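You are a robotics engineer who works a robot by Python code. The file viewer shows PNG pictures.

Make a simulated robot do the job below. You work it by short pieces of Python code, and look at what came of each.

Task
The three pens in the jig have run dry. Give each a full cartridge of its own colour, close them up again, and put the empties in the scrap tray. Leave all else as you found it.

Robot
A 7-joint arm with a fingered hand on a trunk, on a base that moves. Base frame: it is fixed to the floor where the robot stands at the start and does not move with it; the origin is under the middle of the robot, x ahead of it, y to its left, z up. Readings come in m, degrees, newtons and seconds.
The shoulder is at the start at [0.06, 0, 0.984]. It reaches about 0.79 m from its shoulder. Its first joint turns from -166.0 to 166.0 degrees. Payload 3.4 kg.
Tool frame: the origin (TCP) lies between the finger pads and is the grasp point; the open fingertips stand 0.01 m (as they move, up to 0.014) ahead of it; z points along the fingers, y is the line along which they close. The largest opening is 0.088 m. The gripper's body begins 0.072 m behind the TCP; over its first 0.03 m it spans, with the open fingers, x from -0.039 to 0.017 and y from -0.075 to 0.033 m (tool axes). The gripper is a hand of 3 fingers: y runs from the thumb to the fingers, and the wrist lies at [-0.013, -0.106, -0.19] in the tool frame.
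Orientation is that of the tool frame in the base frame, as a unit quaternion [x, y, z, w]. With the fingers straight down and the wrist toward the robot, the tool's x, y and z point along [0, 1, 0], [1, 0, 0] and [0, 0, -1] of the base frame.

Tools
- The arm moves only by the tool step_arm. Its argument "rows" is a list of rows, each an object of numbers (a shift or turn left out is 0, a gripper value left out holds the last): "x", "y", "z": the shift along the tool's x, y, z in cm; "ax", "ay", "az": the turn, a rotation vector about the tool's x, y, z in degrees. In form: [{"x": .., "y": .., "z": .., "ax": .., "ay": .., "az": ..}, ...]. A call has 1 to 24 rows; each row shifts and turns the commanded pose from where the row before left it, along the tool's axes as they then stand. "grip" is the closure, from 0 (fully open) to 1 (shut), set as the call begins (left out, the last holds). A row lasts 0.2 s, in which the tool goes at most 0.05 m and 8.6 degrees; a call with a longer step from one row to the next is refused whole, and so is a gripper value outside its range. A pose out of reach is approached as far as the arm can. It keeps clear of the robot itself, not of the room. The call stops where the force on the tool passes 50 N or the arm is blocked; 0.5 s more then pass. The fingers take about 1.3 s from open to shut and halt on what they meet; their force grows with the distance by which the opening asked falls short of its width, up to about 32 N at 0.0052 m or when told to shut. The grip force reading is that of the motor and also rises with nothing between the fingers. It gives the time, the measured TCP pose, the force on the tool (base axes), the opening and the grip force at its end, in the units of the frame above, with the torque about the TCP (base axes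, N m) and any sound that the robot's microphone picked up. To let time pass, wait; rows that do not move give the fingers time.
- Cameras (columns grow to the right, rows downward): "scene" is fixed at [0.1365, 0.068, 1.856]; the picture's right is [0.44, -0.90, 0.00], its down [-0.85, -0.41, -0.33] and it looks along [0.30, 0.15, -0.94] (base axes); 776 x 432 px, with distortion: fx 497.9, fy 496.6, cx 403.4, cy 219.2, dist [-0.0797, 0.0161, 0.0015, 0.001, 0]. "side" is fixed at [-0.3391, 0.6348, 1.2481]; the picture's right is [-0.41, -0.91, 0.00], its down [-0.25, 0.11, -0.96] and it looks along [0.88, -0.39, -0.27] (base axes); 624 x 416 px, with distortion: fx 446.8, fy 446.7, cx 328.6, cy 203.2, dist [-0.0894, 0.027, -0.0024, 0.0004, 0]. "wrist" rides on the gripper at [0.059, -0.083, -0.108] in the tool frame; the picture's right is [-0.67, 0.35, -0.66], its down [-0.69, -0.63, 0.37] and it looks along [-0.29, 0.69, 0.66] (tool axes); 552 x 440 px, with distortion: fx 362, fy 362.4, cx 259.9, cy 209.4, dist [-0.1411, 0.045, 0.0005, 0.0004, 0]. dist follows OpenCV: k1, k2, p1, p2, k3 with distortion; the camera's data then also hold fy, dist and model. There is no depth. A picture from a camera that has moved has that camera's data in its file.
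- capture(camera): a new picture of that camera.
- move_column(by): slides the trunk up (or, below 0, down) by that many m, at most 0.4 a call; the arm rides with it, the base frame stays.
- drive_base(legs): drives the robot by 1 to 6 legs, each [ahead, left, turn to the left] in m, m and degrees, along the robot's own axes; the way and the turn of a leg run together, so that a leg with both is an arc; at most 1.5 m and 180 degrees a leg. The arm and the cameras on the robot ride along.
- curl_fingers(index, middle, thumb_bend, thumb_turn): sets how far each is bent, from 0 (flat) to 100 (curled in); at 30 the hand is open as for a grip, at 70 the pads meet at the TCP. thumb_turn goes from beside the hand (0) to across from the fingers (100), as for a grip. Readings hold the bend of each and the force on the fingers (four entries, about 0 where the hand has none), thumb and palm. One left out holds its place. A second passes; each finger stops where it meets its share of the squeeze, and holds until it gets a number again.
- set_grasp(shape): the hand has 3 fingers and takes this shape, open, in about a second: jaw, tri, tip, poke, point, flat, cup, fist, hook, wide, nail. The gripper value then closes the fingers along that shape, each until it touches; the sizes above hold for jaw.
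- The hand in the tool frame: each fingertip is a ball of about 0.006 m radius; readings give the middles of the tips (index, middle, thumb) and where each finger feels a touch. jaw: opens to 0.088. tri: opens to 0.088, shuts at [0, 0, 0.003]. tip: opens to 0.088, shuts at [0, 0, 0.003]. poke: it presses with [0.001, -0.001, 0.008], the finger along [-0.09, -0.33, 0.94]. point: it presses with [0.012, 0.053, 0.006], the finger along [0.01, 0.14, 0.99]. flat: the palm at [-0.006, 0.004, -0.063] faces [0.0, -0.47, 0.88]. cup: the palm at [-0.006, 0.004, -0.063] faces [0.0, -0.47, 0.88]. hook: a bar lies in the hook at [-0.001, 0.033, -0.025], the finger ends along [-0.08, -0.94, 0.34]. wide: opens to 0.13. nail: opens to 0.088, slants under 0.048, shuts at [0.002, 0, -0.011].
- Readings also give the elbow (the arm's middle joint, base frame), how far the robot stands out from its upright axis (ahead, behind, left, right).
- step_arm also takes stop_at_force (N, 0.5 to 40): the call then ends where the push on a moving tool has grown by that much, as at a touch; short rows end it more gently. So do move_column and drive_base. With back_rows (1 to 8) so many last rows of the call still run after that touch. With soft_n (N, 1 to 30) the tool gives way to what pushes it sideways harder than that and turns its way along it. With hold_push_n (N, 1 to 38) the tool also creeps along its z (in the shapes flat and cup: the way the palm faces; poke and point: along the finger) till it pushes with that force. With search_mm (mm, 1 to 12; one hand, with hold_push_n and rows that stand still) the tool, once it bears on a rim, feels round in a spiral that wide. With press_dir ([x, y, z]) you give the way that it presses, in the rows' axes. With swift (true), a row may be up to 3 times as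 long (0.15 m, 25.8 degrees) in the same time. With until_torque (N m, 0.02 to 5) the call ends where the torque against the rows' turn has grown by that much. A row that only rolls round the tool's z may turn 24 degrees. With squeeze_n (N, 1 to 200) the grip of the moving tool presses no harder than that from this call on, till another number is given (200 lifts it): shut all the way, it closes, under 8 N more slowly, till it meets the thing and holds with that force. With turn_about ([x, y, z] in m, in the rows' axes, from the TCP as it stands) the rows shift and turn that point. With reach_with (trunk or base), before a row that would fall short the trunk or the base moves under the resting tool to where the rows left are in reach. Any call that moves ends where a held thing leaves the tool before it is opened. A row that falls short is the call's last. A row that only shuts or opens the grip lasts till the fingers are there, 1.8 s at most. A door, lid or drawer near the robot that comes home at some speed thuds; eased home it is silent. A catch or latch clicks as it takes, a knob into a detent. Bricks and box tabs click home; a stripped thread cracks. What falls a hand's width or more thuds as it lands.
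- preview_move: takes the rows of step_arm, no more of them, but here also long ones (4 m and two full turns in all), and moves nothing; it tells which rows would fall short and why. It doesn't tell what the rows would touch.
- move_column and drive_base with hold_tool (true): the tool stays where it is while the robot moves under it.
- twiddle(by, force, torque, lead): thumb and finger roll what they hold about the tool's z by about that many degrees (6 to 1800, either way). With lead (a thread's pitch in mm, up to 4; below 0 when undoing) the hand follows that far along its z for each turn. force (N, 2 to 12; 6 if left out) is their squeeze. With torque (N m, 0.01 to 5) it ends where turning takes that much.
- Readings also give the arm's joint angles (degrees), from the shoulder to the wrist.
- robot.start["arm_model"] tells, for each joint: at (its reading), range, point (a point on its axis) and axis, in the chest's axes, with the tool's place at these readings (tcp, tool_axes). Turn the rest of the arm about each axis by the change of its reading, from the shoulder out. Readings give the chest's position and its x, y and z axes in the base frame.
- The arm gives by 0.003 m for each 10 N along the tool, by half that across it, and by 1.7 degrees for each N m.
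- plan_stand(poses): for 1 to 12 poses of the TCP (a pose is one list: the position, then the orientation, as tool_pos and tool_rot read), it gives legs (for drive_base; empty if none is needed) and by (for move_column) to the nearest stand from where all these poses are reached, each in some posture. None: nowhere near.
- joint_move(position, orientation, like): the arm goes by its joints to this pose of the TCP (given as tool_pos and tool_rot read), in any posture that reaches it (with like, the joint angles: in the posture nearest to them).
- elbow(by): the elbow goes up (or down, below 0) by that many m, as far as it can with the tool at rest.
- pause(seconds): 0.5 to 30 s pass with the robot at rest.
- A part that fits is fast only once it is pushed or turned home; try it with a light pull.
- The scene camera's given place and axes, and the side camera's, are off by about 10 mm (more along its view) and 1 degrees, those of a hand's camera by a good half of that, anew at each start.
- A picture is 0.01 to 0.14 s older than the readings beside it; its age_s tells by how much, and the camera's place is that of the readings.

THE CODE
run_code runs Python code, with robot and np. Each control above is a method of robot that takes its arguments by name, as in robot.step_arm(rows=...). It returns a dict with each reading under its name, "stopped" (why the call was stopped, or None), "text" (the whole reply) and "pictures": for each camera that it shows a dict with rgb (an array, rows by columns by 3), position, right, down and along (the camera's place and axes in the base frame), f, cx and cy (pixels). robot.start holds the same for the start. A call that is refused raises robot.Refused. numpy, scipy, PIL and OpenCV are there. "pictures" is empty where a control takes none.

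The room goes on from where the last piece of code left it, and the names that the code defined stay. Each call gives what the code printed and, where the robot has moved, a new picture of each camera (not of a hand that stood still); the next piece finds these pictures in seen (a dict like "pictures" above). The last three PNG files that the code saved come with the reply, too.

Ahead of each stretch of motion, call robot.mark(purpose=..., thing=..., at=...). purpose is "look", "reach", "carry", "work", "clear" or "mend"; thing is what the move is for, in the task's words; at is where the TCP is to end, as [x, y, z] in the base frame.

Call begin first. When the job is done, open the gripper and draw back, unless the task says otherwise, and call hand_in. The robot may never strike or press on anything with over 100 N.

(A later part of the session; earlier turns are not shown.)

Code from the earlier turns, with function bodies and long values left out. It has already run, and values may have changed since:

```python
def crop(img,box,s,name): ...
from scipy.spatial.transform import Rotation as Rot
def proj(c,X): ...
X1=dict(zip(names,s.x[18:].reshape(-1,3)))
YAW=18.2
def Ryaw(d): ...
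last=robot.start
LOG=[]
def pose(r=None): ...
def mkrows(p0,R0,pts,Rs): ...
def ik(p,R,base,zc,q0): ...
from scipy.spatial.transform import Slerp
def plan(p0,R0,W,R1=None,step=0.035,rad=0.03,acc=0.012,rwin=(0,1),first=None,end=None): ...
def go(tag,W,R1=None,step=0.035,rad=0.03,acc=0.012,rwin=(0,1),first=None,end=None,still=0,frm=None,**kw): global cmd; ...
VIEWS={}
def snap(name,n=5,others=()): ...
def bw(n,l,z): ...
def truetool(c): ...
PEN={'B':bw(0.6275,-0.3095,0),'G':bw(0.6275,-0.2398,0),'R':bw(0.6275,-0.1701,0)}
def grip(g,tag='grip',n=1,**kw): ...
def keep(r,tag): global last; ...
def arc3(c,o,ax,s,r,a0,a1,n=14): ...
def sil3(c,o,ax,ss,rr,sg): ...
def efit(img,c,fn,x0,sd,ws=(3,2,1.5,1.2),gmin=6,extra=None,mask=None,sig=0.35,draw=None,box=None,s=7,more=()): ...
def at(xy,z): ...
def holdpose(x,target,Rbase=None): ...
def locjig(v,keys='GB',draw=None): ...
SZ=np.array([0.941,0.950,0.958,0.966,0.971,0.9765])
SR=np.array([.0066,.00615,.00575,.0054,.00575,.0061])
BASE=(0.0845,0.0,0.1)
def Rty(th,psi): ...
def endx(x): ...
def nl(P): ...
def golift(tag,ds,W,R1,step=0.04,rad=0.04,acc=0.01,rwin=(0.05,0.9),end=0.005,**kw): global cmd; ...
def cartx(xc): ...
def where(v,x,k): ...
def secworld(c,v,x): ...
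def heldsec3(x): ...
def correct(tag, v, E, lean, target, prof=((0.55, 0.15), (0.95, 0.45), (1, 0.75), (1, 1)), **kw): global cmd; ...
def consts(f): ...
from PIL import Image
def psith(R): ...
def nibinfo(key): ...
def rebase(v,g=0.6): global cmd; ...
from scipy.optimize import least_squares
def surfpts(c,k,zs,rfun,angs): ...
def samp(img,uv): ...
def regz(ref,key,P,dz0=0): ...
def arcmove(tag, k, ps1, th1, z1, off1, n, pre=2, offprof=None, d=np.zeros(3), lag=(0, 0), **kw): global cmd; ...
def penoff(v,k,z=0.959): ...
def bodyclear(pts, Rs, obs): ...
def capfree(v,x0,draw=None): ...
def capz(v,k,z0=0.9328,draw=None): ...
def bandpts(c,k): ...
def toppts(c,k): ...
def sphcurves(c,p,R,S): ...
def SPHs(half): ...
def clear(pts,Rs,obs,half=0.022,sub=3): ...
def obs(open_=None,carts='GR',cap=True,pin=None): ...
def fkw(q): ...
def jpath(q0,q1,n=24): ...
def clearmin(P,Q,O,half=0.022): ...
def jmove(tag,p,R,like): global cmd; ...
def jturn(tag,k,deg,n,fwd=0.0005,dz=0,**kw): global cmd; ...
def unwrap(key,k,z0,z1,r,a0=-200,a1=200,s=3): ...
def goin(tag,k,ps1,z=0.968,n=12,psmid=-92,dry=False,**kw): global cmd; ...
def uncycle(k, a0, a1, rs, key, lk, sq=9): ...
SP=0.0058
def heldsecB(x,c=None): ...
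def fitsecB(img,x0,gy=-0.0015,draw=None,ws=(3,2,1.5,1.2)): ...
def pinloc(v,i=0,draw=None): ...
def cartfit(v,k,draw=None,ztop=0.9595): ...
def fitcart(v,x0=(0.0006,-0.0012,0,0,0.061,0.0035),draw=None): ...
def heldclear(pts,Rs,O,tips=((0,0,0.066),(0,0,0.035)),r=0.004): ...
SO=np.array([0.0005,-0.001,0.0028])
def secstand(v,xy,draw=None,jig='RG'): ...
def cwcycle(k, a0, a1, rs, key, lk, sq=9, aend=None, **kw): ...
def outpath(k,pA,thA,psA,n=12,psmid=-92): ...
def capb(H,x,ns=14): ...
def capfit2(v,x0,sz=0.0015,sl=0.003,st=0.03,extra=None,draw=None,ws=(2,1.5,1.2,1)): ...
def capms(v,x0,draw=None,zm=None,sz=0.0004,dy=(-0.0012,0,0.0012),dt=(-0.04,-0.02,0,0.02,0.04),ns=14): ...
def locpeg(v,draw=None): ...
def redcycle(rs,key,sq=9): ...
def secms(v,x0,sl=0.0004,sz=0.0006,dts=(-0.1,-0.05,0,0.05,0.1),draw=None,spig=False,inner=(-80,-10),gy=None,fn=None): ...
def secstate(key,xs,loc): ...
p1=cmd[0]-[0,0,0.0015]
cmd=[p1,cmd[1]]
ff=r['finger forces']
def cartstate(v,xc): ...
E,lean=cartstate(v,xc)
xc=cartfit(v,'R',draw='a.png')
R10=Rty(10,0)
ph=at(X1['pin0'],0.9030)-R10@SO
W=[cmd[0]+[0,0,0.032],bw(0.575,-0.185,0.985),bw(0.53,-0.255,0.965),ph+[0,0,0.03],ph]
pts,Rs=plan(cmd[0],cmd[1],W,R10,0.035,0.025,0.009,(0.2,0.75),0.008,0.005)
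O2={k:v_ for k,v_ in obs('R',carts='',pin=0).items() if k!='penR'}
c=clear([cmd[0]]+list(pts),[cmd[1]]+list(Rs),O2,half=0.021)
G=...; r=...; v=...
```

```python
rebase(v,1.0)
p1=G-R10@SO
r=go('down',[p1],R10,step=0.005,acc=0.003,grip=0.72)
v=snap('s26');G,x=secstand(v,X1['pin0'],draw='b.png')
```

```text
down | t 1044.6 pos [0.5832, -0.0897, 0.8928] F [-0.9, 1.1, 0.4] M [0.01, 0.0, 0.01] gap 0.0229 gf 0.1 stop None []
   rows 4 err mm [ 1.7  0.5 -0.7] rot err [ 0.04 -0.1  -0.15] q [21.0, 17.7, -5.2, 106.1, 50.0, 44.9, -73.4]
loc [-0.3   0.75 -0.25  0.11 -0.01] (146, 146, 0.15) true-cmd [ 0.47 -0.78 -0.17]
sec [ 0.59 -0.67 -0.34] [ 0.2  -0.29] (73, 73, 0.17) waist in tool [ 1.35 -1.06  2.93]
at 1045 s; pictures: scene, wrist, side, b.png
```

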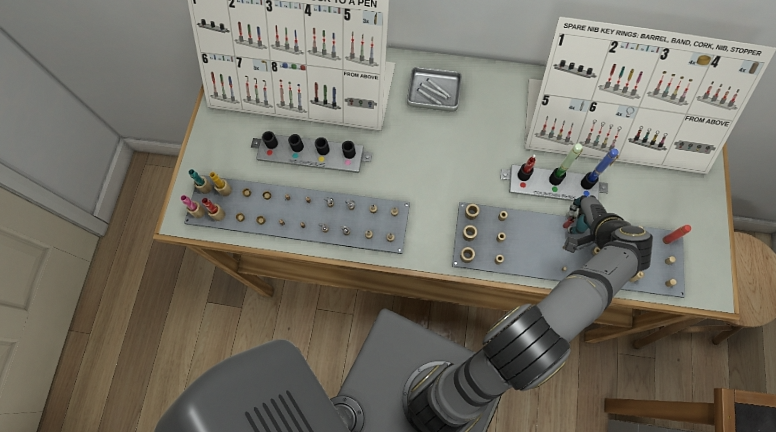

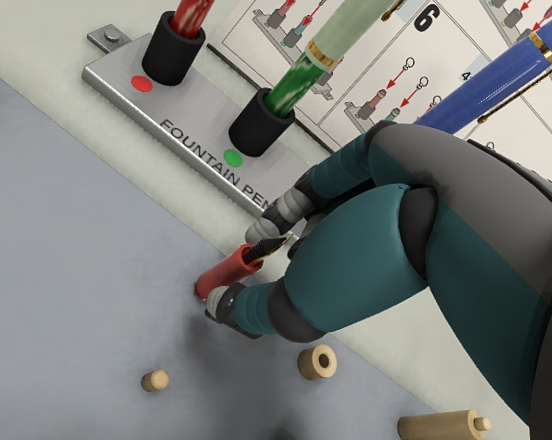

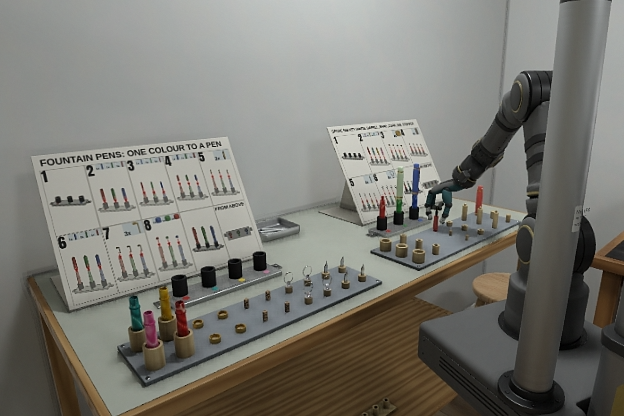

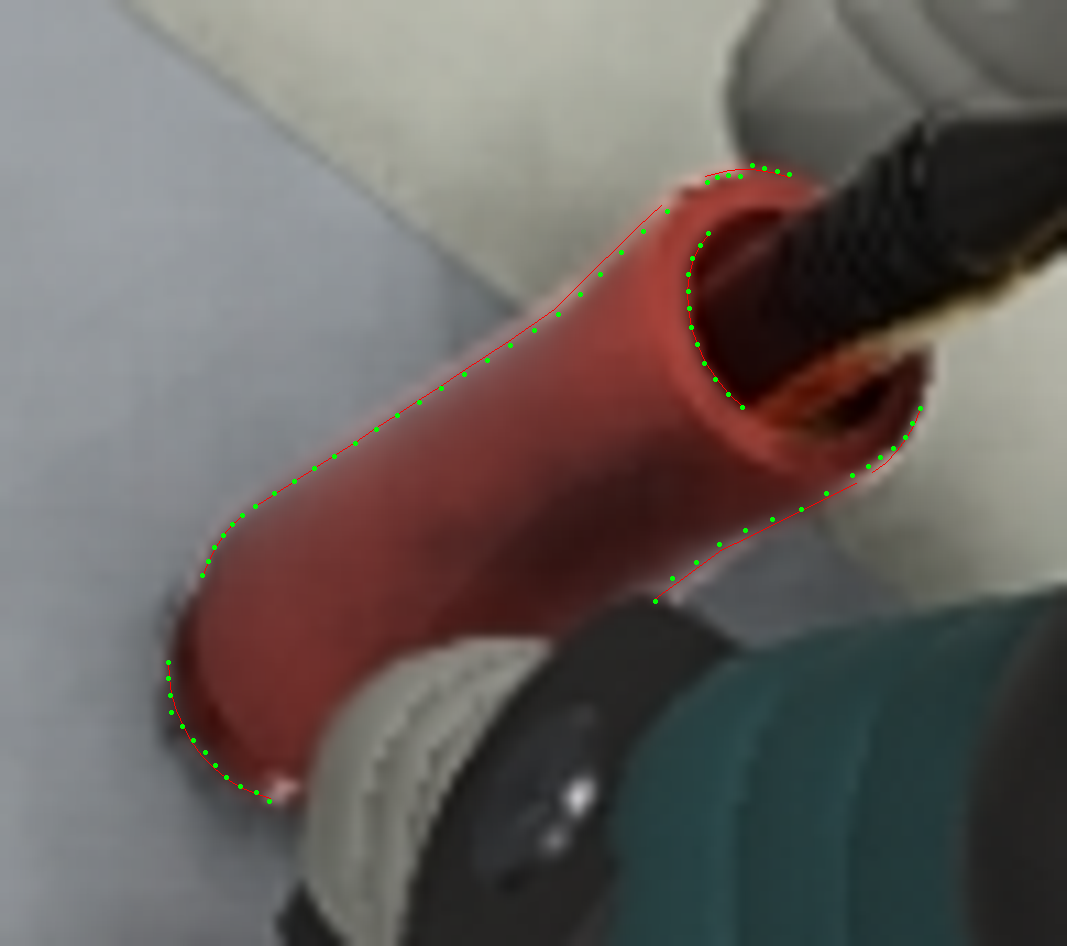

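```python
r=keep(robot.step_arm(rows=[dict(x=0.04)]+[dict(x=0)]*6,grip=1,squeeze_n=4),'grip');cmd=[cmd[0]+cmd[1][:,0]*0.0004,cmd[1]];print(r['fingertips'],r['finger forces'],r.get('touch'))
v=snap('s27');v['k']='R'
xs=secms(v,[-0.0037,-0.001,0.0288,0.176,0,0],sl=0.0015,sz=0.0005,dts=(-0.03,0,0.03),gy=-0.0012,fn=heldsecB,draw='a.png')
pe,Re=holdpose(endx(xs),at(PEN['R'],0.9665),Rty(10,35));print(np.round(psith(Re),1))
W=[bw(0.54,-0.235,0.975),bw(0.585,-0.178,1.012),pe+[0,0,0.008],pe]
ds=[0.003,0.009,0.018];p0=cmd[0]+[0,0,0.018]
pts,Rs=plan(p0,cmd[1],[p0+[0,0,0.011]]+W,Re,0.03,0.03,0.008,(0.05,0.9),0.012,0.004)
O2={k:v_ for k,v_ in obs('R',carts='').items() if k!='penR'};O2['full']=(PEN['R'],0.004,0.96)
print(len(pts),clear([p0]+list(pts),[cmd[1]]+list(Rs),O2,half=0.012),heldclear([p0]+list(pts),[cmd[1]]+list(Rs),O2,tips=((-0.005,0,0.033),),r=0.002))
```

```text
grip | t 1047.0 pos [0.5819, -0.089, 0.8929] F [0.3, -0.4, -0.9] M [0.0, 0.02, -0.03] gap 0.0076 gf 4.2 stop None ['mean force: [-0.03, 0.14, 0.05]']
[[0.0013, 0.01, 0.0037], [-0.0073, -0.003, -0.0455], [0.0004, -0.0095, 0.0014]] [4.0, 0.0, 0.0, 0.0, 3.8, 0.0] [[0.0013, 0.0063, 0.0038], None, [0.0006, -0.0063, 0.0026]]
foot [-3.94 -0.83 28.93] +- [0.16 0.21 0.37] tilt deg [11.65  1.32] at grip [ 1.4  -0.23] (73, 73, 0.11)
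[35.  11.7]
10 {'penB': (58, 1.7, 4), 'penG': (28, 4.7, 4), 'cap': (162, 0.0, 8), 'tall0': (112, 0.0, 7), 'tall1': (114, 0.0, 8), 'tall2': (122, 0.0, 8), 'full': (32, 10.0, 1)} {'penB': 100, 'penG': 58, 'cap': 207, 'tall0': 133, 'tall1': 141, 'tall2': 162, 'full': 6}
at 1047 s; pictures: scene, wrist, side, a.png
```

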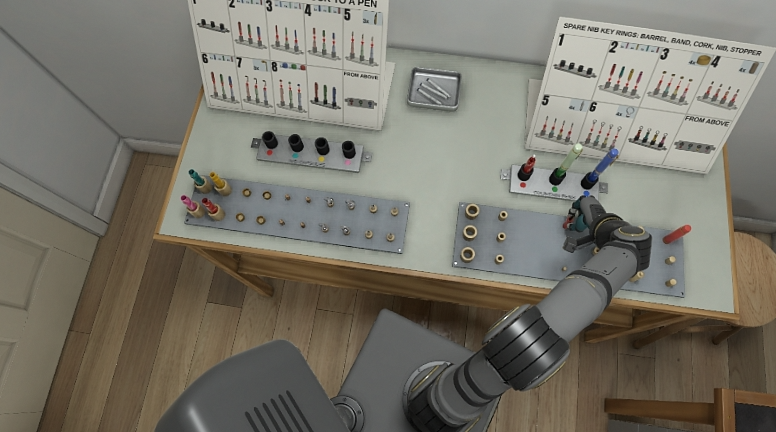

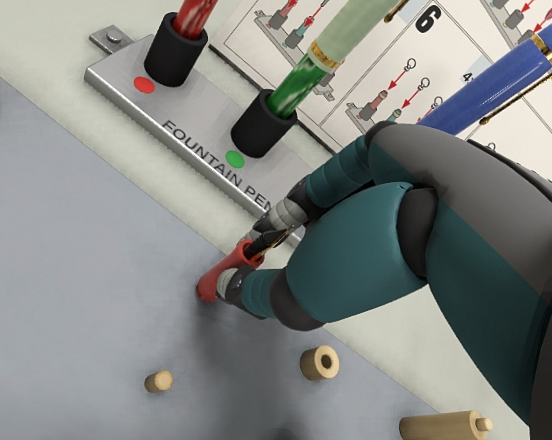

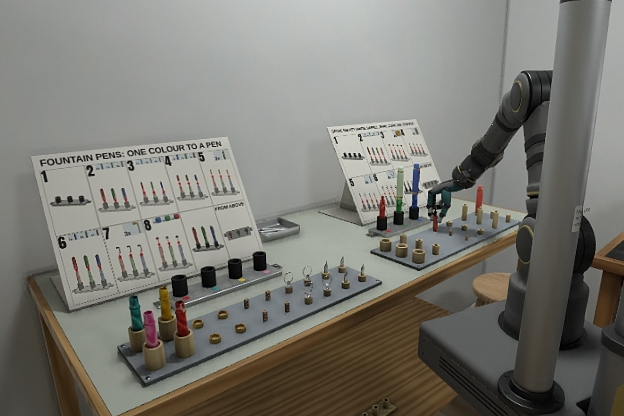

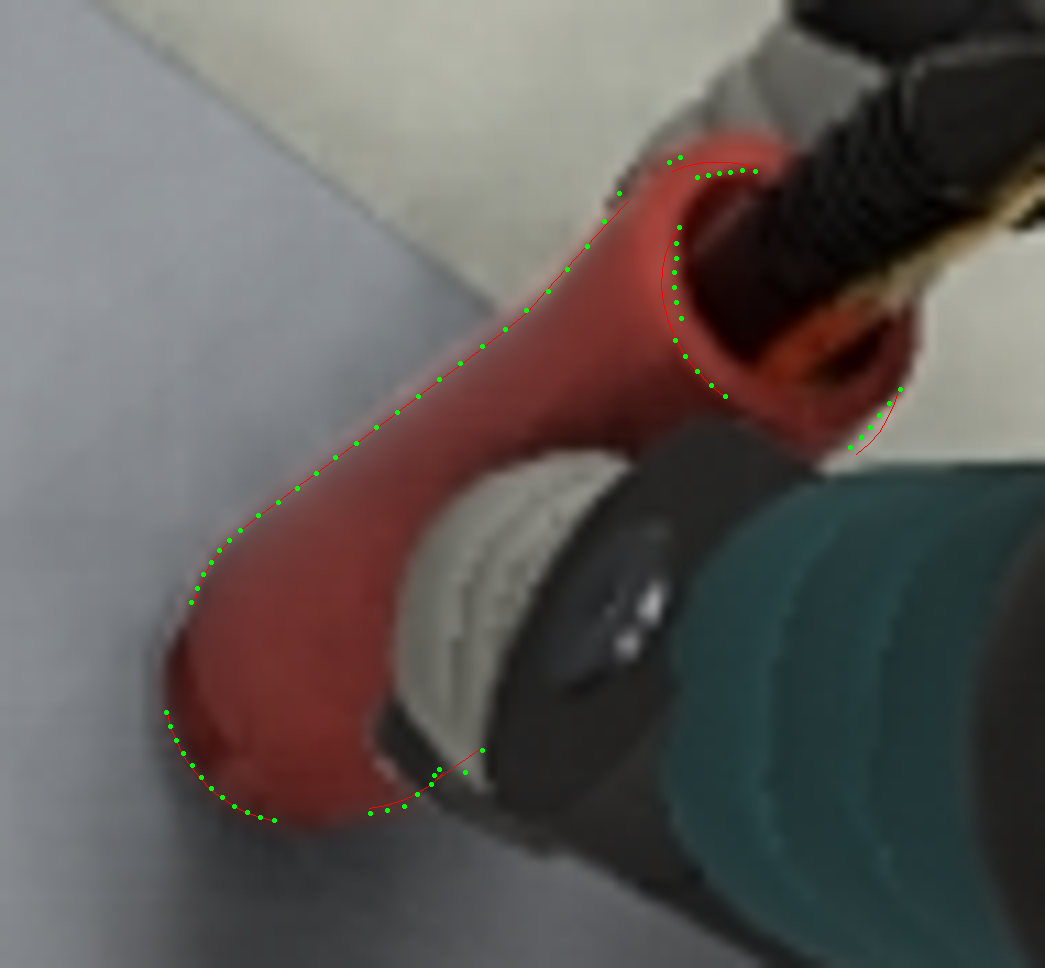

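```python
xs=secms(v,[-0.0039,-0.001,0.0288,0.21,0.04,0],sl=0.001,sz=0.0005,dts=(-0.05,-0.025,0,0.025,0.05),gy=0.0002,fn=heldsecB,draw='a.png')
```

```text
foot [-3.82 -0.84 28.69] +- [0.14 0.19 0.32] tilt deg [11.66  3.4 ] at grip [1.49 0.69] (73, 73, 0.1)
at 1047 s; pictures: a.png
```

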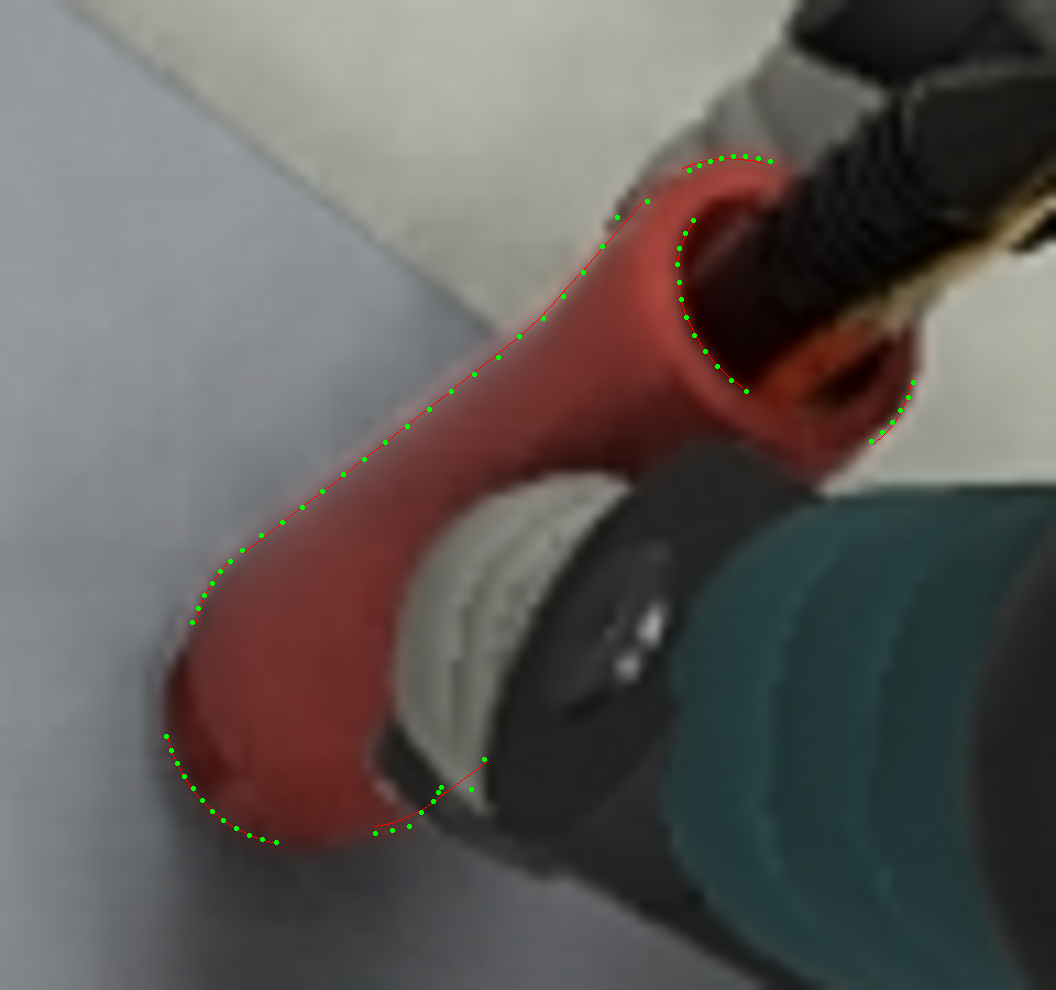

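```python
xq=xs.copy();xq[4]*=0.6;xq[1]=0.0005-xq[4]*(xq[2]-0.003)
pe,Re=holdpose(endx(xq),at(PEN['R'],0.9668),Rty(10,35))
W=[bw(0.54,-0.235,0.975),bw(0.585,-0.178,1.012),pe+[0,0,0.008],pe]
robot.mark(purpose='carry',thing='red pen section',at=list(pe-[0,0,0.027]))
r=golift('toPen',[0.003,0.009,0.018],W,Re,step=0.03,rad=0.03,acc=0.008,end=0.004,squeeze_n=3.5)
def secstate(key,xs,loc,gy=0.0004):
    v=snap(key);v['k']='R';p,R=loc(v)
    xs=secms(v,xs,sl=0.0015,sz=0.0004,dts=(-0.05,-0.025,0,0.025,0.05),gy=gy,fn=heldsecB,draw='a.png')
    E=p+R@endx(xs)[:3];a=R@np.array([xs[3],xs[4],-1.]);lean=np.degrees(a[:2]/a[2]);print('end off',((E-at(PEN['R'],0.941))*1000).round(2),lean.round(2));return v,xs,E,lean
v,xs,E,lean=secstate('s28',xs,lambda v:locjig(v,'RG'))
```

```text
toPen | t 1049.0 pos [0.5885, -0.0589, 0.9612] F [0.3, 0.5, 0.2] M [-0.01, 0.02, -0.02] gap 0.0001 gf 1.4 stop stopped in row 8: the held thing left the tool; the commanded pose is now the measured one []
   rows 13 [[0.0012, 0.0048, 0.0034], [-0.0065, -0.003, -0.0405], [-0.0003, -0.0057, 0.0035]] [0.0, 0.1, 0.1, 0.0, 0.1, 0.0] [18.6, 14.7, -4.3, 96.7, 42.9, 57.7, -67.1]
loc [ 0.24  2.34 -0.11  0.04 -0.02] (94, 96, 0.08) true [ 0.5874 -0.061   0.9622] true-cmd [-1.08 -2.05  1.03] [-0.05  0.08  0.19]
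foot [-4.23 -0.68 28.44] +- [0.17 0.34 0.31] tilt deg [13.17  3.46] at grip [1.73 0.86] (46, 73, 0.26)
end off [-62.88 -95.11 -13.29] [1.42 3.86]
at 1049 s; pictures: scene, wrist, side, a.png
```

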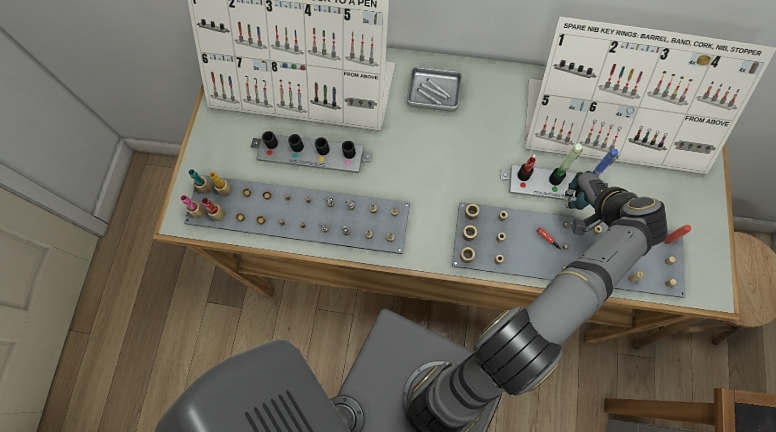

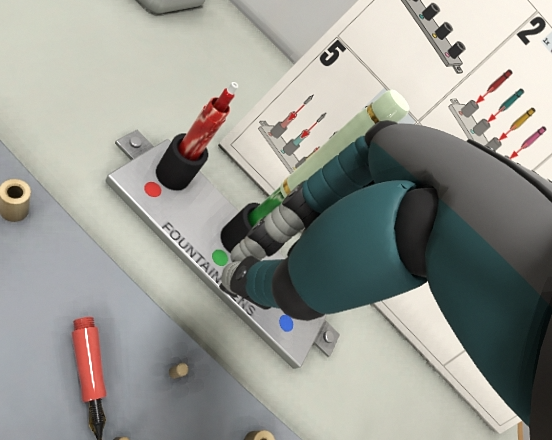

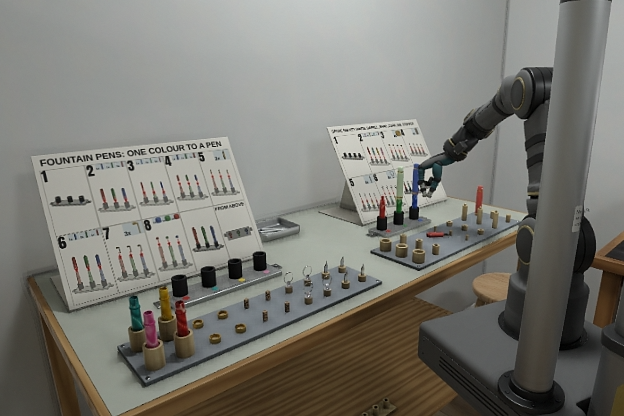

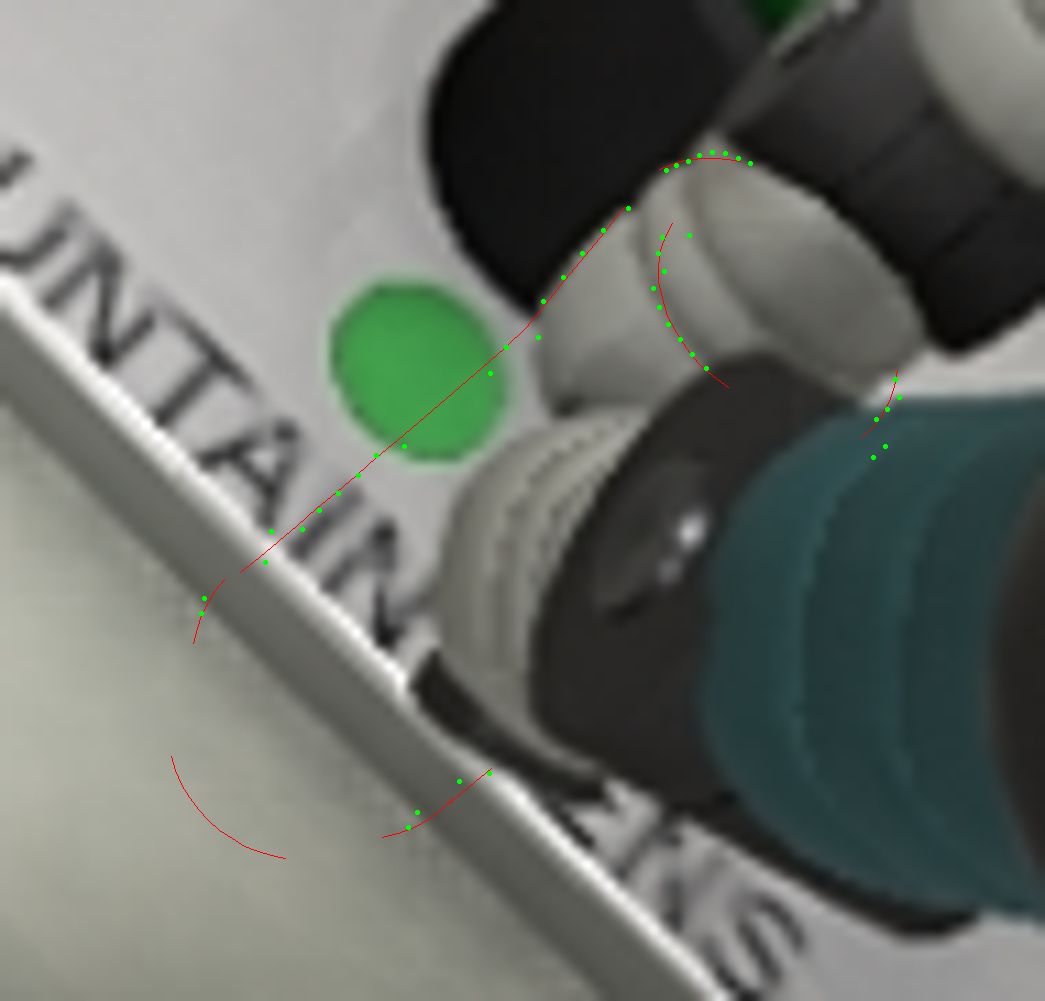

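```python
print([l for l in LOG[-1][1]['text'].split('\n')][:3],[l for l in LOG[-1][1]['text'].split('\n') if 'heard' in l])
for i,(t,r_) in list(enumerate(LOG))[95:168]:
    p,R=pose(r_)
    print(i,t,r_['clock'],np.round(nl(p),4),round(p[2],4),np.round(psith(R),0),np.round(R[:,2],2),round(r_['finger_gap'],4),r_['shape'],round(r_['grasp_force'],1),(r_['stopped'] or '')[:40])
v=snap('u0',5,('scene','side'))
crop(v['scene'],(490,190,620,290),9,'b.png');crop(v['img'],(20,280,240,440),5,'a.png');crop(v['side'],(380,190,500,270),9,'c.png')
```

```text
['clock: 1049.0', 'tool_pos: [0.5885, -0.0589, 0.9612]', 'tool_rot: [0.514, 0.853, 0.05, -0.076]'] []
95 stroke 223.2 [ 0.6295 -0.31  ] 0.9732 [15. 10.] [-0.09  0.14 -0.99] 0.0072 tip 8.4 
96 wind 226.1 [ 0.6287 -0.3086] 0.9724 [-115.   10.] [ 0.18 -0.03 -0.98] 0.0305 tip 0.1 
97 stroke 231.7 [ 0.6302 -0.3109] 0.9723 [15. 10.] [-0.1   0.15 -0.98] 0.0103 tip 9.0 
98 wind 234.6 [ 0.6297 -0.3095] 0.9716 [-116.   10.] [ 0.18 -0.03 -0.98] 0.0294 tip 0.1 
99 stroke 240.0 [ 0.6302 -0.3089] 0.9727 [15. 10.] [-0.1   0.14 -0.98] 0.0077 tip 8.7 
100 wind 242.9 [ 0.6266 -0.3092] 0.9707 [-116.   10.] [ 0.17 -0.03 -0.98] 0.029 tip 0.1 
101 stroke 248.8 [ 0.6299 -0.3109] 0.9741 [15. 10.] [-0.09  0.14 -0.99] 0.0074 tip 9.4 
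102 wind 251.7 [ 0.6278 -0.3102] 0.9719 [-116.   10.] [ 0.18 -0.03 -0.98] 0.0285 tip 0.1 
103 stroke 257.3 [ 0.6297 -0.3118] 0.9731 [15.  9.] [-0.09  0.14 -0.99] 0.0047 tip 9.0 
104 wind 260.2 [ 0.6277 -0.3088] 0.9724 [-116.   10.] [ 0.17 -0.03 -0.98] 0.0284 tip 0.0 
105 stroke 265.7 [ 0.6287 -0.3111] 0.9736 [15. 10.] [-0.09  0.14 -0.99] 0.0052 tip 9.0 
106 wind 268.6 [ 0.6264 -0.3094] 0.9718 [-116.   10.] [ 0.18 -0.03 -0.98] 0.0287 tip 0.1 
107 stroke 274.1 [ 0.6305 -0.3132] 0.9738 [14. 10.] [-0.09  0.14 -0.99] 0.0063 tip 8.8 
108 wind 277.0 [ 0.6258 -0.3089] 0.9719 [-116.   10.] [ 0.18 -0.03 -0.98] 0.0291 tip 0.0 
109 stroke 282.8 [ 0.6267 -0.3115] 0.9766 [14. 10.] [-0.09  0.14 -0.99] 0.0075 tip 3.4 
110 lift 284.5 [ 0.6311 -0.3108] 1.0097 [14.  9.] [-0.08  0.14 -0.99] 0.0075 tip 4.1 
111 toPin 286.6 [ 0.5282 -0.269 ] 0.9322 [-3. 11.] [-0.03  0.19 -0.98] 0.0002 tip 1.9 stopped in row 9: the held thing left th
112 jaw 294.6 [ 0.5279 -0.27  ] 0.9323 [-3. 11.] [-0.03  0.19 -0.98] 0.08 jaw 0.0 
113 toEmpty 296.9 [ 0.6304 -0.306 ] 0.9526 [-0.  0.] [-0.  0. -1.] 0.0321 jaw 0.0 
114 grip 299.0 [ 0.6289 -0.3071] 0.9509 [-0.  0.] [-0.  0. -1.] 0.0 jaw 3.5 
115 lift 300.7 [ 0.63   -0.3075] 0.9734 [-0.  0.] [-0.  0. -1.] 0.0 jaw 2.7 
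116 pause 303.2 [ 0.6299 -0.3075] 0.9733 [-0.  0.] [-0.  0. -1.] 0.0 jaw 3.3 
117 toScrap 308.2 [0.8101 0.0335] 0.9186 [-45.  58.] [ 0.38  0.76 -0.53] 0.0 jaw 3.4 
118 lay 309.5 [0.8045 0.033 ] 0.8861 [-45.  58.] [ 0.38  0.76 -0.53] 0.0 jaw 3.7 
119 open 311.3 [0.8045 0.0329] 0.8862 [-45.  58.] [ 0.38  0.76 -0.53] 0.0341 jaw 0.1 
120 back 313.0 [0.789  0.0064] 0.9173 [-45.  58.] [ 0.38  0.76 -0.53] 0.0332 jaw 0.0 
121 lay2 314.6 [0.7999 0.0529] 0.8942 [-45.  58.] [ 0.38  0.76 -0.53] 0.0326 jaw 0.1 
122 curl 315.8 [0.7999 0.0528] 0.8944 [-45.  58.] [ 0.38  0.76 -0.53] 0.0301 fingers 1.5 
123 tip 317.4 [0.7999 0.0528] 0.8944 [-45.  58.] [ 0.38  0.76 -0.53] 0.079 tip 0.0 
124 toFull 322.4 [ 0.4266 -0.1312] 0.9314 [-65.   0.] [ 0.  0. -1.] 0.0289 tip 0.1 
125 down 323.4 [ 0.4288 -0.1299] 0.9229 [-65.   0.] [ 0.  0. -1.] 0.0289 tip 0.2 
126 grip 326.3 [ 0.4287 -0.1299] 0.9233 [-65.   0.] [ 0.  0. -1.] 0.0001 tip 3.7 
127 toPen 330.2 [ 0.6288 -0.3098] 1.0136 [-10.   0.] [ 0.01  0.   -1.  ] 0.0005 tip 3.4 
128 align 331.2 [ 0.632  -0.3102] 1.0082 [-10.   1.] [ 0.04  0.02 -1.  ] 0.0005 tip 2.5 
129 insert 334.0 [ 0.6302 -0.3103] 0.9524 [-10.   1.] [ 0.04  0.02 -1.  ] 0.0005 tip 2.9 
130 seat 334.9 [ 0.6302 -0.3089] 0.9491 [-10.   1.] [ 0.04  0.02 -1.  ] 0.001 tip 3.3 
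131 open 337.3 [ 0.6295 -0.3093] 0.9726 [-10.   1.] [ 0.04  0.02 -1.  ] 0.0329 tip 0.2 
132 toChannel 342.2 [ 0.5586 -0.196 ] 0.879 [-93.   0.] [-0.    0.03 -1.  ] 0.0821 tip 0.0 
133 slide 346.2 [ 0.5675 -0.1285] 0.8646 [-93.   0.] [-0.    0.03 -1.  ] 0.0821 tip 0.1 
134 slide 350.2 [ 0.5589 -0.0125] 0.8623 [-93.  -8.] [-0.14 -0.   -0.99] 0.0821 tip 0.1 
135 turn 354.8 [ 0.5556 -0.0147] 0.8838 [  0. -24.] [ 0.13 -0.39 -0.91] 0.0821 tip 0.1 
136 down 356.3 [ 0.5499 -0.0087] 0.8636 [ 10. -24.] [ 0.19 -0.36 -0.91] 0.0298 tip 0.1 
137 feel 357.4 [ 0.5487 -0.009 ] 0.8596 [ 10. -24.] [ 0.19 -0.36 -0.91] 0.0302 tip 0.1 
138 grip 359.4 [ 0.55   -0.0108] 0.861 [ 10. -24.] [ 0.19 -0.36 -0.91] 0.0047 tip 3.7 
139 lift 360.7 [ 0.55   -0.0089] 0.8738 [ 10. -24.] [ 0.19 -0.36 -0.91] 0.0044 tip 3.2 
140 elbow 361.9 [ 0.5501 -0.0093] 0.8739 [ 10. -24.] [ 0.19 -0.36 -0.91] 0.0044 tip 3.0 
141 elbow 362.9 [ 0.5501 -0.0091] 0.8738 [ 10. -24.] [ 0.19 -0.36 -0.91] 0.0044 tip 3.5 
142 jmove 365.4 [ 0.5537 -0.0196] 0.9814 [  6. -10.] [ 0.13 -0.14 -0.98] 0.0044 tip 3.5 
143 toPen 369.1 [ 0.6245 -0.3156] 0.9982 [-25.  68.] [ 0.12  0.92 -0.37] 0.0035 tip 3.1 
144 align 370.5 [ 0.624 -0.315] 0.9895 [-25.  69.] [ 0.13  0.93 -0.36] 0.0056 tip 2.9 
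145 lower 372.0 [ 0.6254 -0.3148] 0.9764 [-25.  69.] [ 0.13  0.92 -0.36] 0.0073 tip 2.9 
146 lower 373.4 [ 0.6248 -0.3153] 0.9688 [-25.  69.] [ 0.12  0.92 -0.36] 0.0051 tip 2.8 
147 start 375.5 [ 0.6203 -0.3101] 0.9674 [-70.  69.] [ 0.74  0.57 -0.36] 0.0071 tip 3.4 
148 upright 380.5 [ 0.6291 -0.3097] 0.9725 [15. 10.] [-0.09  0.14 -0.99] 0.0306 tip 0.1 
149 stroke 386.0 [ 0.6268 -0.3085] 0.9717 [-115.   10.] [ 0.18 -0.03 -0.98] 0.0057 tip 7.7 
150 wind 389.7 [ 0.6293 -0.3099] 0.9716 [15. 10.] [-0.1   0.14 -0.99] 0.0304 tip 0.0 
151 stroke 395.0 [ 0.6287 -0.3081] 0.97 [-115.   10.] [ 0.18 -0.03 -0.98] 0.0052 tip 8.5 
152 wind 399.2 [ 0.6293 -0.309 ] 0.9717 [15. 10.] [-0.1   0.14 -0.99] 0.0264 tip 0.1 
153 stroke 404.3 [ 0.6267 -0.3079] 0.9709 [-115.   10.] [ 0.18 -0.03 -0.98] 0.0063 tip 8.5 
154 wind 408.4 [ 0.6275 -0.3103] 0.9713 [15. 10.] [-0.1   0.14 -0.98] 0.028 tip 0.1 
155 stroke 412.7 [ 0.6278 -0.3074] 0.9694 [-115.   10.] [ 0.17 -0.02 -0.99] 0.0086 tip 3.3 
156 wind 416.6 [ 0.6276 -0.3089] 0.9711 [15. 10.] [-0.09  0.14 -0.99] 0.0269 tip 0.2 
157 stroke 420.8 [ 0.6274 -0.3064] 0.9702 [-115.   10.] [ 0.17 -0.02 -0.99] 0.005 tip 3.5 
158 wind 424.8 [ 0.6286 -0.31  ] 0.9698 [15. 10.] [-0.1   0.15 -0.98] 0.026 tip 0.0 
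159 stroke 428.9 [ 0.6286 -0.309 ] 0.9695 [-115.   10.] [ 0.17 -0.02 -0.99] 0.0056 tip 8.1 
160 wind 433.1 [ 0.6289 -0.3102] 0.97 [15. 10.] [-0.1   0.14 -0.99] 0.0257 tip 0.1 
161 stroke 437.3 [ 0.6262 -0.3078] 0.9696 [-115.   10.] [ 0.18 -0.03 -0.98] 0.0022 tip 7.8 
162 wind 441.2 [ 0.6283 -0.3086] 0.9703 [15. 10.] [-0.1   0.15 -0.98] 0.0277 tip 0.1 
163 stroke 445.3 [ 0.628  -0.3065] 0.97 [-115.   10.] [ 0.17 -0.02 -0.98] 0.0059 tip 8.0 
164 wind 449.6 [ 0.6293 -0.3094] 0.9686 [15. 10.] [-0.1   0.14 -0.99] 0.0265 tip 0.0 
165 stroke 453.8 [ 0.6276 -0.308 ] 0.9698 [-115.   10.] [ 0.17 -0.03 -0.99] 0.0054 tip 8.2 
166 wind 457.9 [ 0.6289 -0.3086] 0.9697 [15. 10.] [-0.09  0.15 -0.98] 0.0248 tip 0.1 
167 stroke 462.2 [ 0.6265 -0.3089] 0.9686 [-115.   10.] [ 0.17 -0.03 -0.98] 0.0035 tip 8.4
at 1049 s; pictures: b.png, a.png, c.png
```

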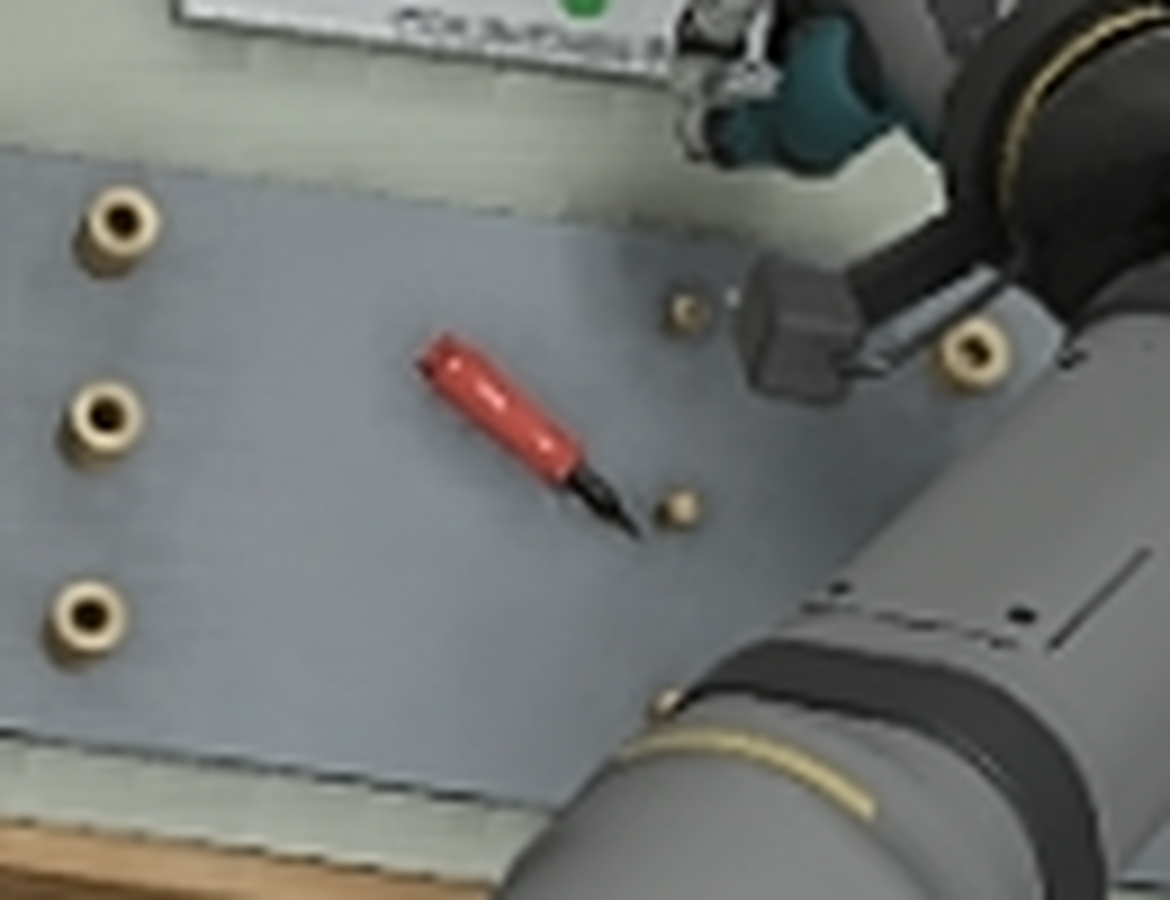

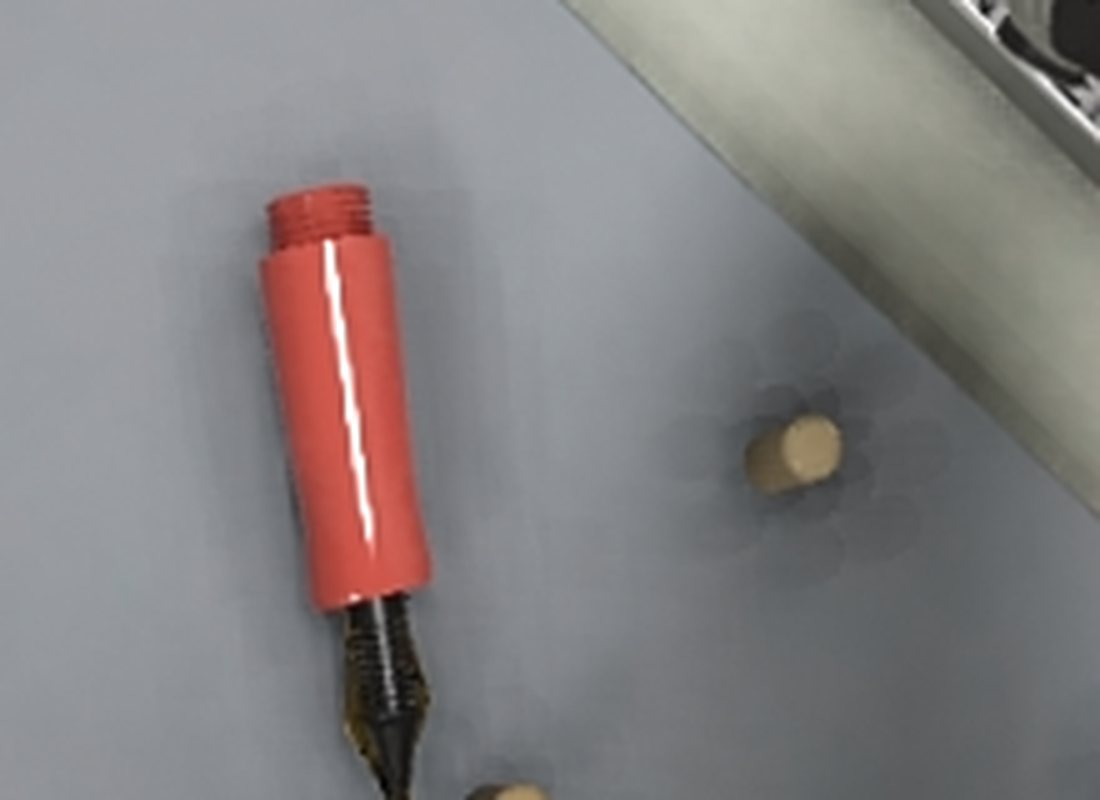

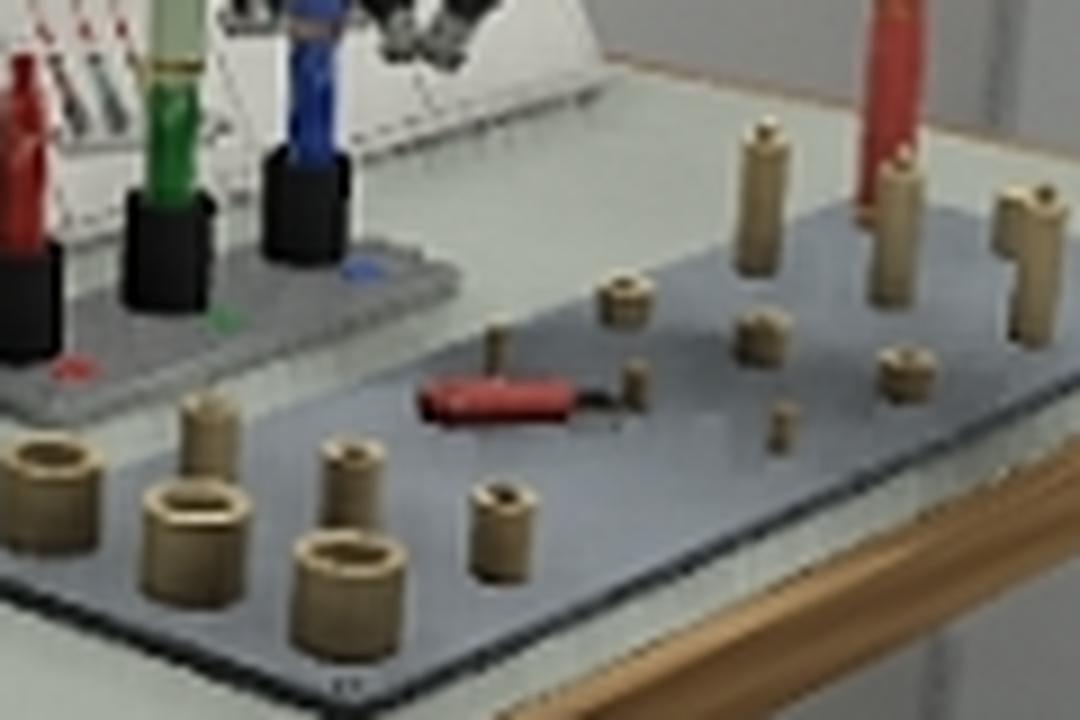

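```python
v=VIEWS['u0'];locjig(v,'RG');c=v['true']
print(SZ-0.941,SR,SP)
def backproj(c,uv,z):
    f=lambda xy:(proj(c,np.array([[xy[0],xy[1],z]]))[0]-uv)
    return np.r_[least_squares(f,[0.55,-0.07]).x,z]
A=backproj(c,np.array([20+325/5,280+246/5]),0.8656);B=backproj(c,np.array([20+371/5,280+596/5]),0.865)
print(nl(A),nl(B),np.linalg.norm(A-B))
def lyfn(c):
    def fn(x):
        o=np.array([x[0],x[1],0.8656+x[3]]);ax=np.array([np.cos(x[2]),np.sin(x[2]),-0.0006/0.035]);ss=np.linspace(0.001,0.034,20)
        return [sil3(c,o,ax,ss,np.interp(ss,SZ-0.941,SR),sg) for sg in(1,-1)]+[arc3(c,o,ax,-0.0058,.0052,-50,50,10),arc3(c,o,ax,0.0355,.0058,-50,50,10)]
    return fn
d=B-A
xl,err,q=efit(v['img'],c,lyfn(c),[A[0],A[1],np.arctan2(d[1],d[0]),0],[.002,.002,.06,.0003],draw='a.png');print(xl,err,q)
psn=np.degrees(xl[2])-YAW;print('nib direction (deg from n)',psn)
```

```text
loc [ 0.23  2.34 -0.11  0.03 -0.02] (94, 96, 0.08) true [ 0.5874 -0.061   0.9622] true-cmd [-1.08 -2.05  1.03] [-0.05  0.08  0.19]
[0.     0.009  0.017  0.025  0.03   0.0355] [0.0066 0.0062 0.0057 0.0054 0.0057 0.0061] 0.0058
[ 0.5038 -0.2118] [ 0.4824 -0.241 ] 0.036241388330854704
[ 0.5441 -0.0442 -1.8727  0.0008] [0.0001 0.0001 0.003  0.0003] (60, 60, 0.24)
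nib direction (deg from n) -125.49926028989304
at 1049 s; pictures: a.png
```

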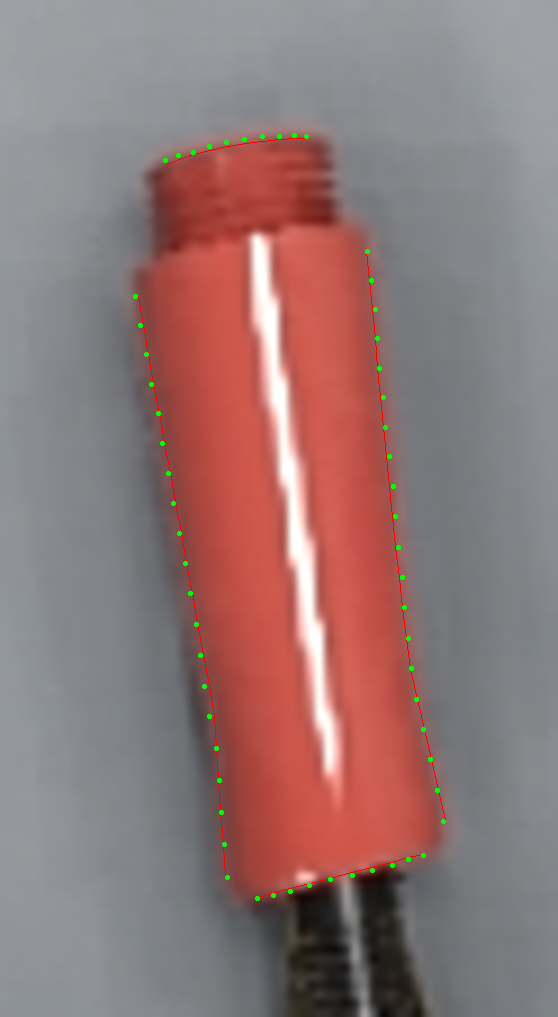

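```python
dn=np.array([np.cos(xl[2]),np.sin(xl[2]),0]);Gl=np.array([xl[0],xl[1],0])+dn*0.0245;Gl[2]=0.8652
psP=np.degrees(np.arctan2(-dn[1],-dn[0]))-YAW-90;print(psP,nl(Gl),nl(X1['pin1']),nl(X1['nib1']),X1['nib1'][2])
O3={k:v_ for k,v_ in obs('R',carts='').items() if k!='penR'};O3['full']=(PEN['R'],0.004,0.96);O3['barrel']=(PEN['R'],0.008,0.942)
for i in range(3):
    O3['pin%d'%i]=(X1['pin%d'%i],0.0035,0.8715);O3['nib%d'%i]=(X1['nib%d'%i],0.008,0.872);O3['cup%d'%i]=(X1['cup%d'%i],0.016,0.885)
for k in 'BGR':O3['sock'+k]=(X1['cart'+k],0.008,0.882)
O3['cardedge']=(bw(0.72,-0.175,0),0.02,1.0)
q0=np.array(last['joint angles'])
for th in (25,32,40):
    RP=Rty(th,psP);pP=Gl-RP@SO
    qP,e=ik(pP,RP,BASE,0.982,q0);c_=clear([pP,pP],[RP,RP],O3,half=0.02,sub=1)
    print('pick',th,np.round(qP).astype(int),round(e,1),{k:v_[0] for k,v_ in c_.items() if v_[0]<40})
    for ps in (-40,-20,0,20,40,60):
        RI=Rty(th-90,ps);pI=at(PEN['R'],0.971)-RI@SO
        qq=qP.copy();sl=Slerp([0,1],Rot.from_matrix([RP,RI]))
        for f in np.linspace(0,1,13)[1:]:
            qq,e=ik(pP+(pI-pP)*f+[0,0,0.06*np.sin(np.pi*f)],sl(f).as_matrix(),BASE,0.982,qq)
        c_=clear([pI,pI],[RI,RI],O3,half=0.012,sub=1)
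        print('   ins',ps,np.round(qq).astype(int),round(e,1),{k:v_[0] for k,v_ in c_.items() if v_[0]<40})
```

```text
-35.49926028989306 [ 0.4889 -0.2319] [ 0.4754 -0.2656] [ 0.4753 -0.3333] 0.8702072535490227
pick 25 [ 20   5  -5 132  78  26 -68] 0.0 {'pin0': 14, 'pin1': 17, 'pin2': 39}
   ins -40 [-22  49   8  60 -74  94  37] 0.0 {'full': 4, 'barrel': 18, 'cardedge': 13}
   ins -20 [-13  33  19  87 -86  78  42] 0.0 {'full': 4, 'barrel': 18, 'cardedge': 32}
   ins 0 [  4  21  33 107 -99  61  45] 0.0 {'full': 4, 'barrel': 18}
   ins 20 [ 90 -49  91 121 -35 -11  10] 0.0 {'full': 4, 'barrel': 18}
   ins 40 [-34   4 -28 127  -7 -21 -67] 0.0 {'full': 4, 'barrel': 18}
   ins 60 [ 111  -62   84  125  135   80 -172] 0.0 {'full': 4, 'barrel': 18}
pick 32 [ 22   8  -7 132  85  34 -73] 0.0 {'pin0': 14, 'pin1': 14, 'pin2': 33}
   ins -40 [-20  45   9  63 -70  90  40] 0.0 {'full': 5, 'barrel': 19, 'cardedge': 14}
   ins -20 [-11  30  19  88 -80  73  42] 0.0 {'full': 5, 'barrel': 19, 'cardedge': 31}
   ins 0 [  3  18  30 106 -91  53  43] 0.0 {'full': 5, 'barrel': 19}
   ins 20 [  30   10   48  119 -109   31   48] 0.0 {'full': 5, 'barrel': 19}
   ins 40 [  95  -32   89  124  123   32 -172] 0.0 {'full': 5, 'barrel': 19}
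   ins 60 [ -68   45  -92  120  118   68 -172] 0.0 {'full': 5, 'barrel': 19}
pick 40 [ 25  11  -8 131  89  43 -76] 0.0 {'pin0': 13, 'pin1': 11, 'pin2': 26}
   ins -40 [-18  40   9  67 -65  85  43] 0.0 {'full': 5, 'barrel': 19, 'cardedge': 17}
   ins -20 [-10  26  17  89 -73  67  42] 0.0 {'full': 5, 'barrel': 19, 'cardedge': 31}
   ins 0 [  0  15  23 105 -81  45  38] 0.0 {'full': 5, 'barrel': 19}
   ins 20 [  9   7  24 115 -88  20  34] 0.0 {'full': 5, 'barrel': 19}
   ins 40 [   6    3   10  119   95    8 -163] 0.0 {'full': 5, 'barrel': 19}
   ins 60 [  12    7    5  114   80   33 -164] 0.0 {'full': 5, 'barrel': 19}
at 1049 s; pictures: none, as the robot has not moved
```

```python
RP=Rty(32,psP);SOp=np.array([0.0008,-0.0005,0.0029]);pP=Gl-RP@SOp;ph=pP+[0,0,0.018]
W=[ph+[0,0,0.03],ph]
pts,Rs=plan(cmd[0],cmd[1],W,RP,0.03,0.03,0.008,(0,0.85),0.008,0.005)
print(len(pts),{k:v_[0] for k,v_ in clear([cmd[0]]+list(pts),[cmd[1]]+list(Rs),O3,half=0.021).items() if v_[0]<50})
rp=robot.preview_move(rows=mkrows(cmd[0],cmd[1],list(pts)+[pP],list(Rs)+[RP]));print(rp['text'])
if 'every row is in reach' in rp['text']:
    robot.mark(purpose='mend',thing='red pen section (fell on the parts tray)',at=list(pP))
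    r=go('toFallen',W,RP,step=0.03,rad=0.03,acc=0.008,rwin=(0,0.85),first=0.008,end=0.005,grip=0.68)
    v=snap('u1');Image.fromarray(v['img']).resize((1104,880),Image.LANCZOS).save('a.png')
```

```text
11 {'penG': 35, 'pin0': 16, 'pin1': 20, 'pin2': 46}
every row is in reach
fingertips at the last pose, as now bent (base frame): [[0.542, -0.07, 0.865], [0.525, -0.096, 0.898], [0.531, -0.068, 0.865]]
toFallen | t 1051.6 pos [0.5357, -0.0714, 0.8867] F [0.3, 0.0, -0.9] M [-0.01, -0.04, 0.01] gap 0.0253 gf 0.0 stop None []
   rows 11 err mm [-0.9 -1.5  1.5] rot err [-0.26  0.21  0.17] q [23.1, 4.8, -6.9, 131.0, 77.8, 34.1, -65.8]
at 1052 s; pictures: scene, wrist, side, a.png
```

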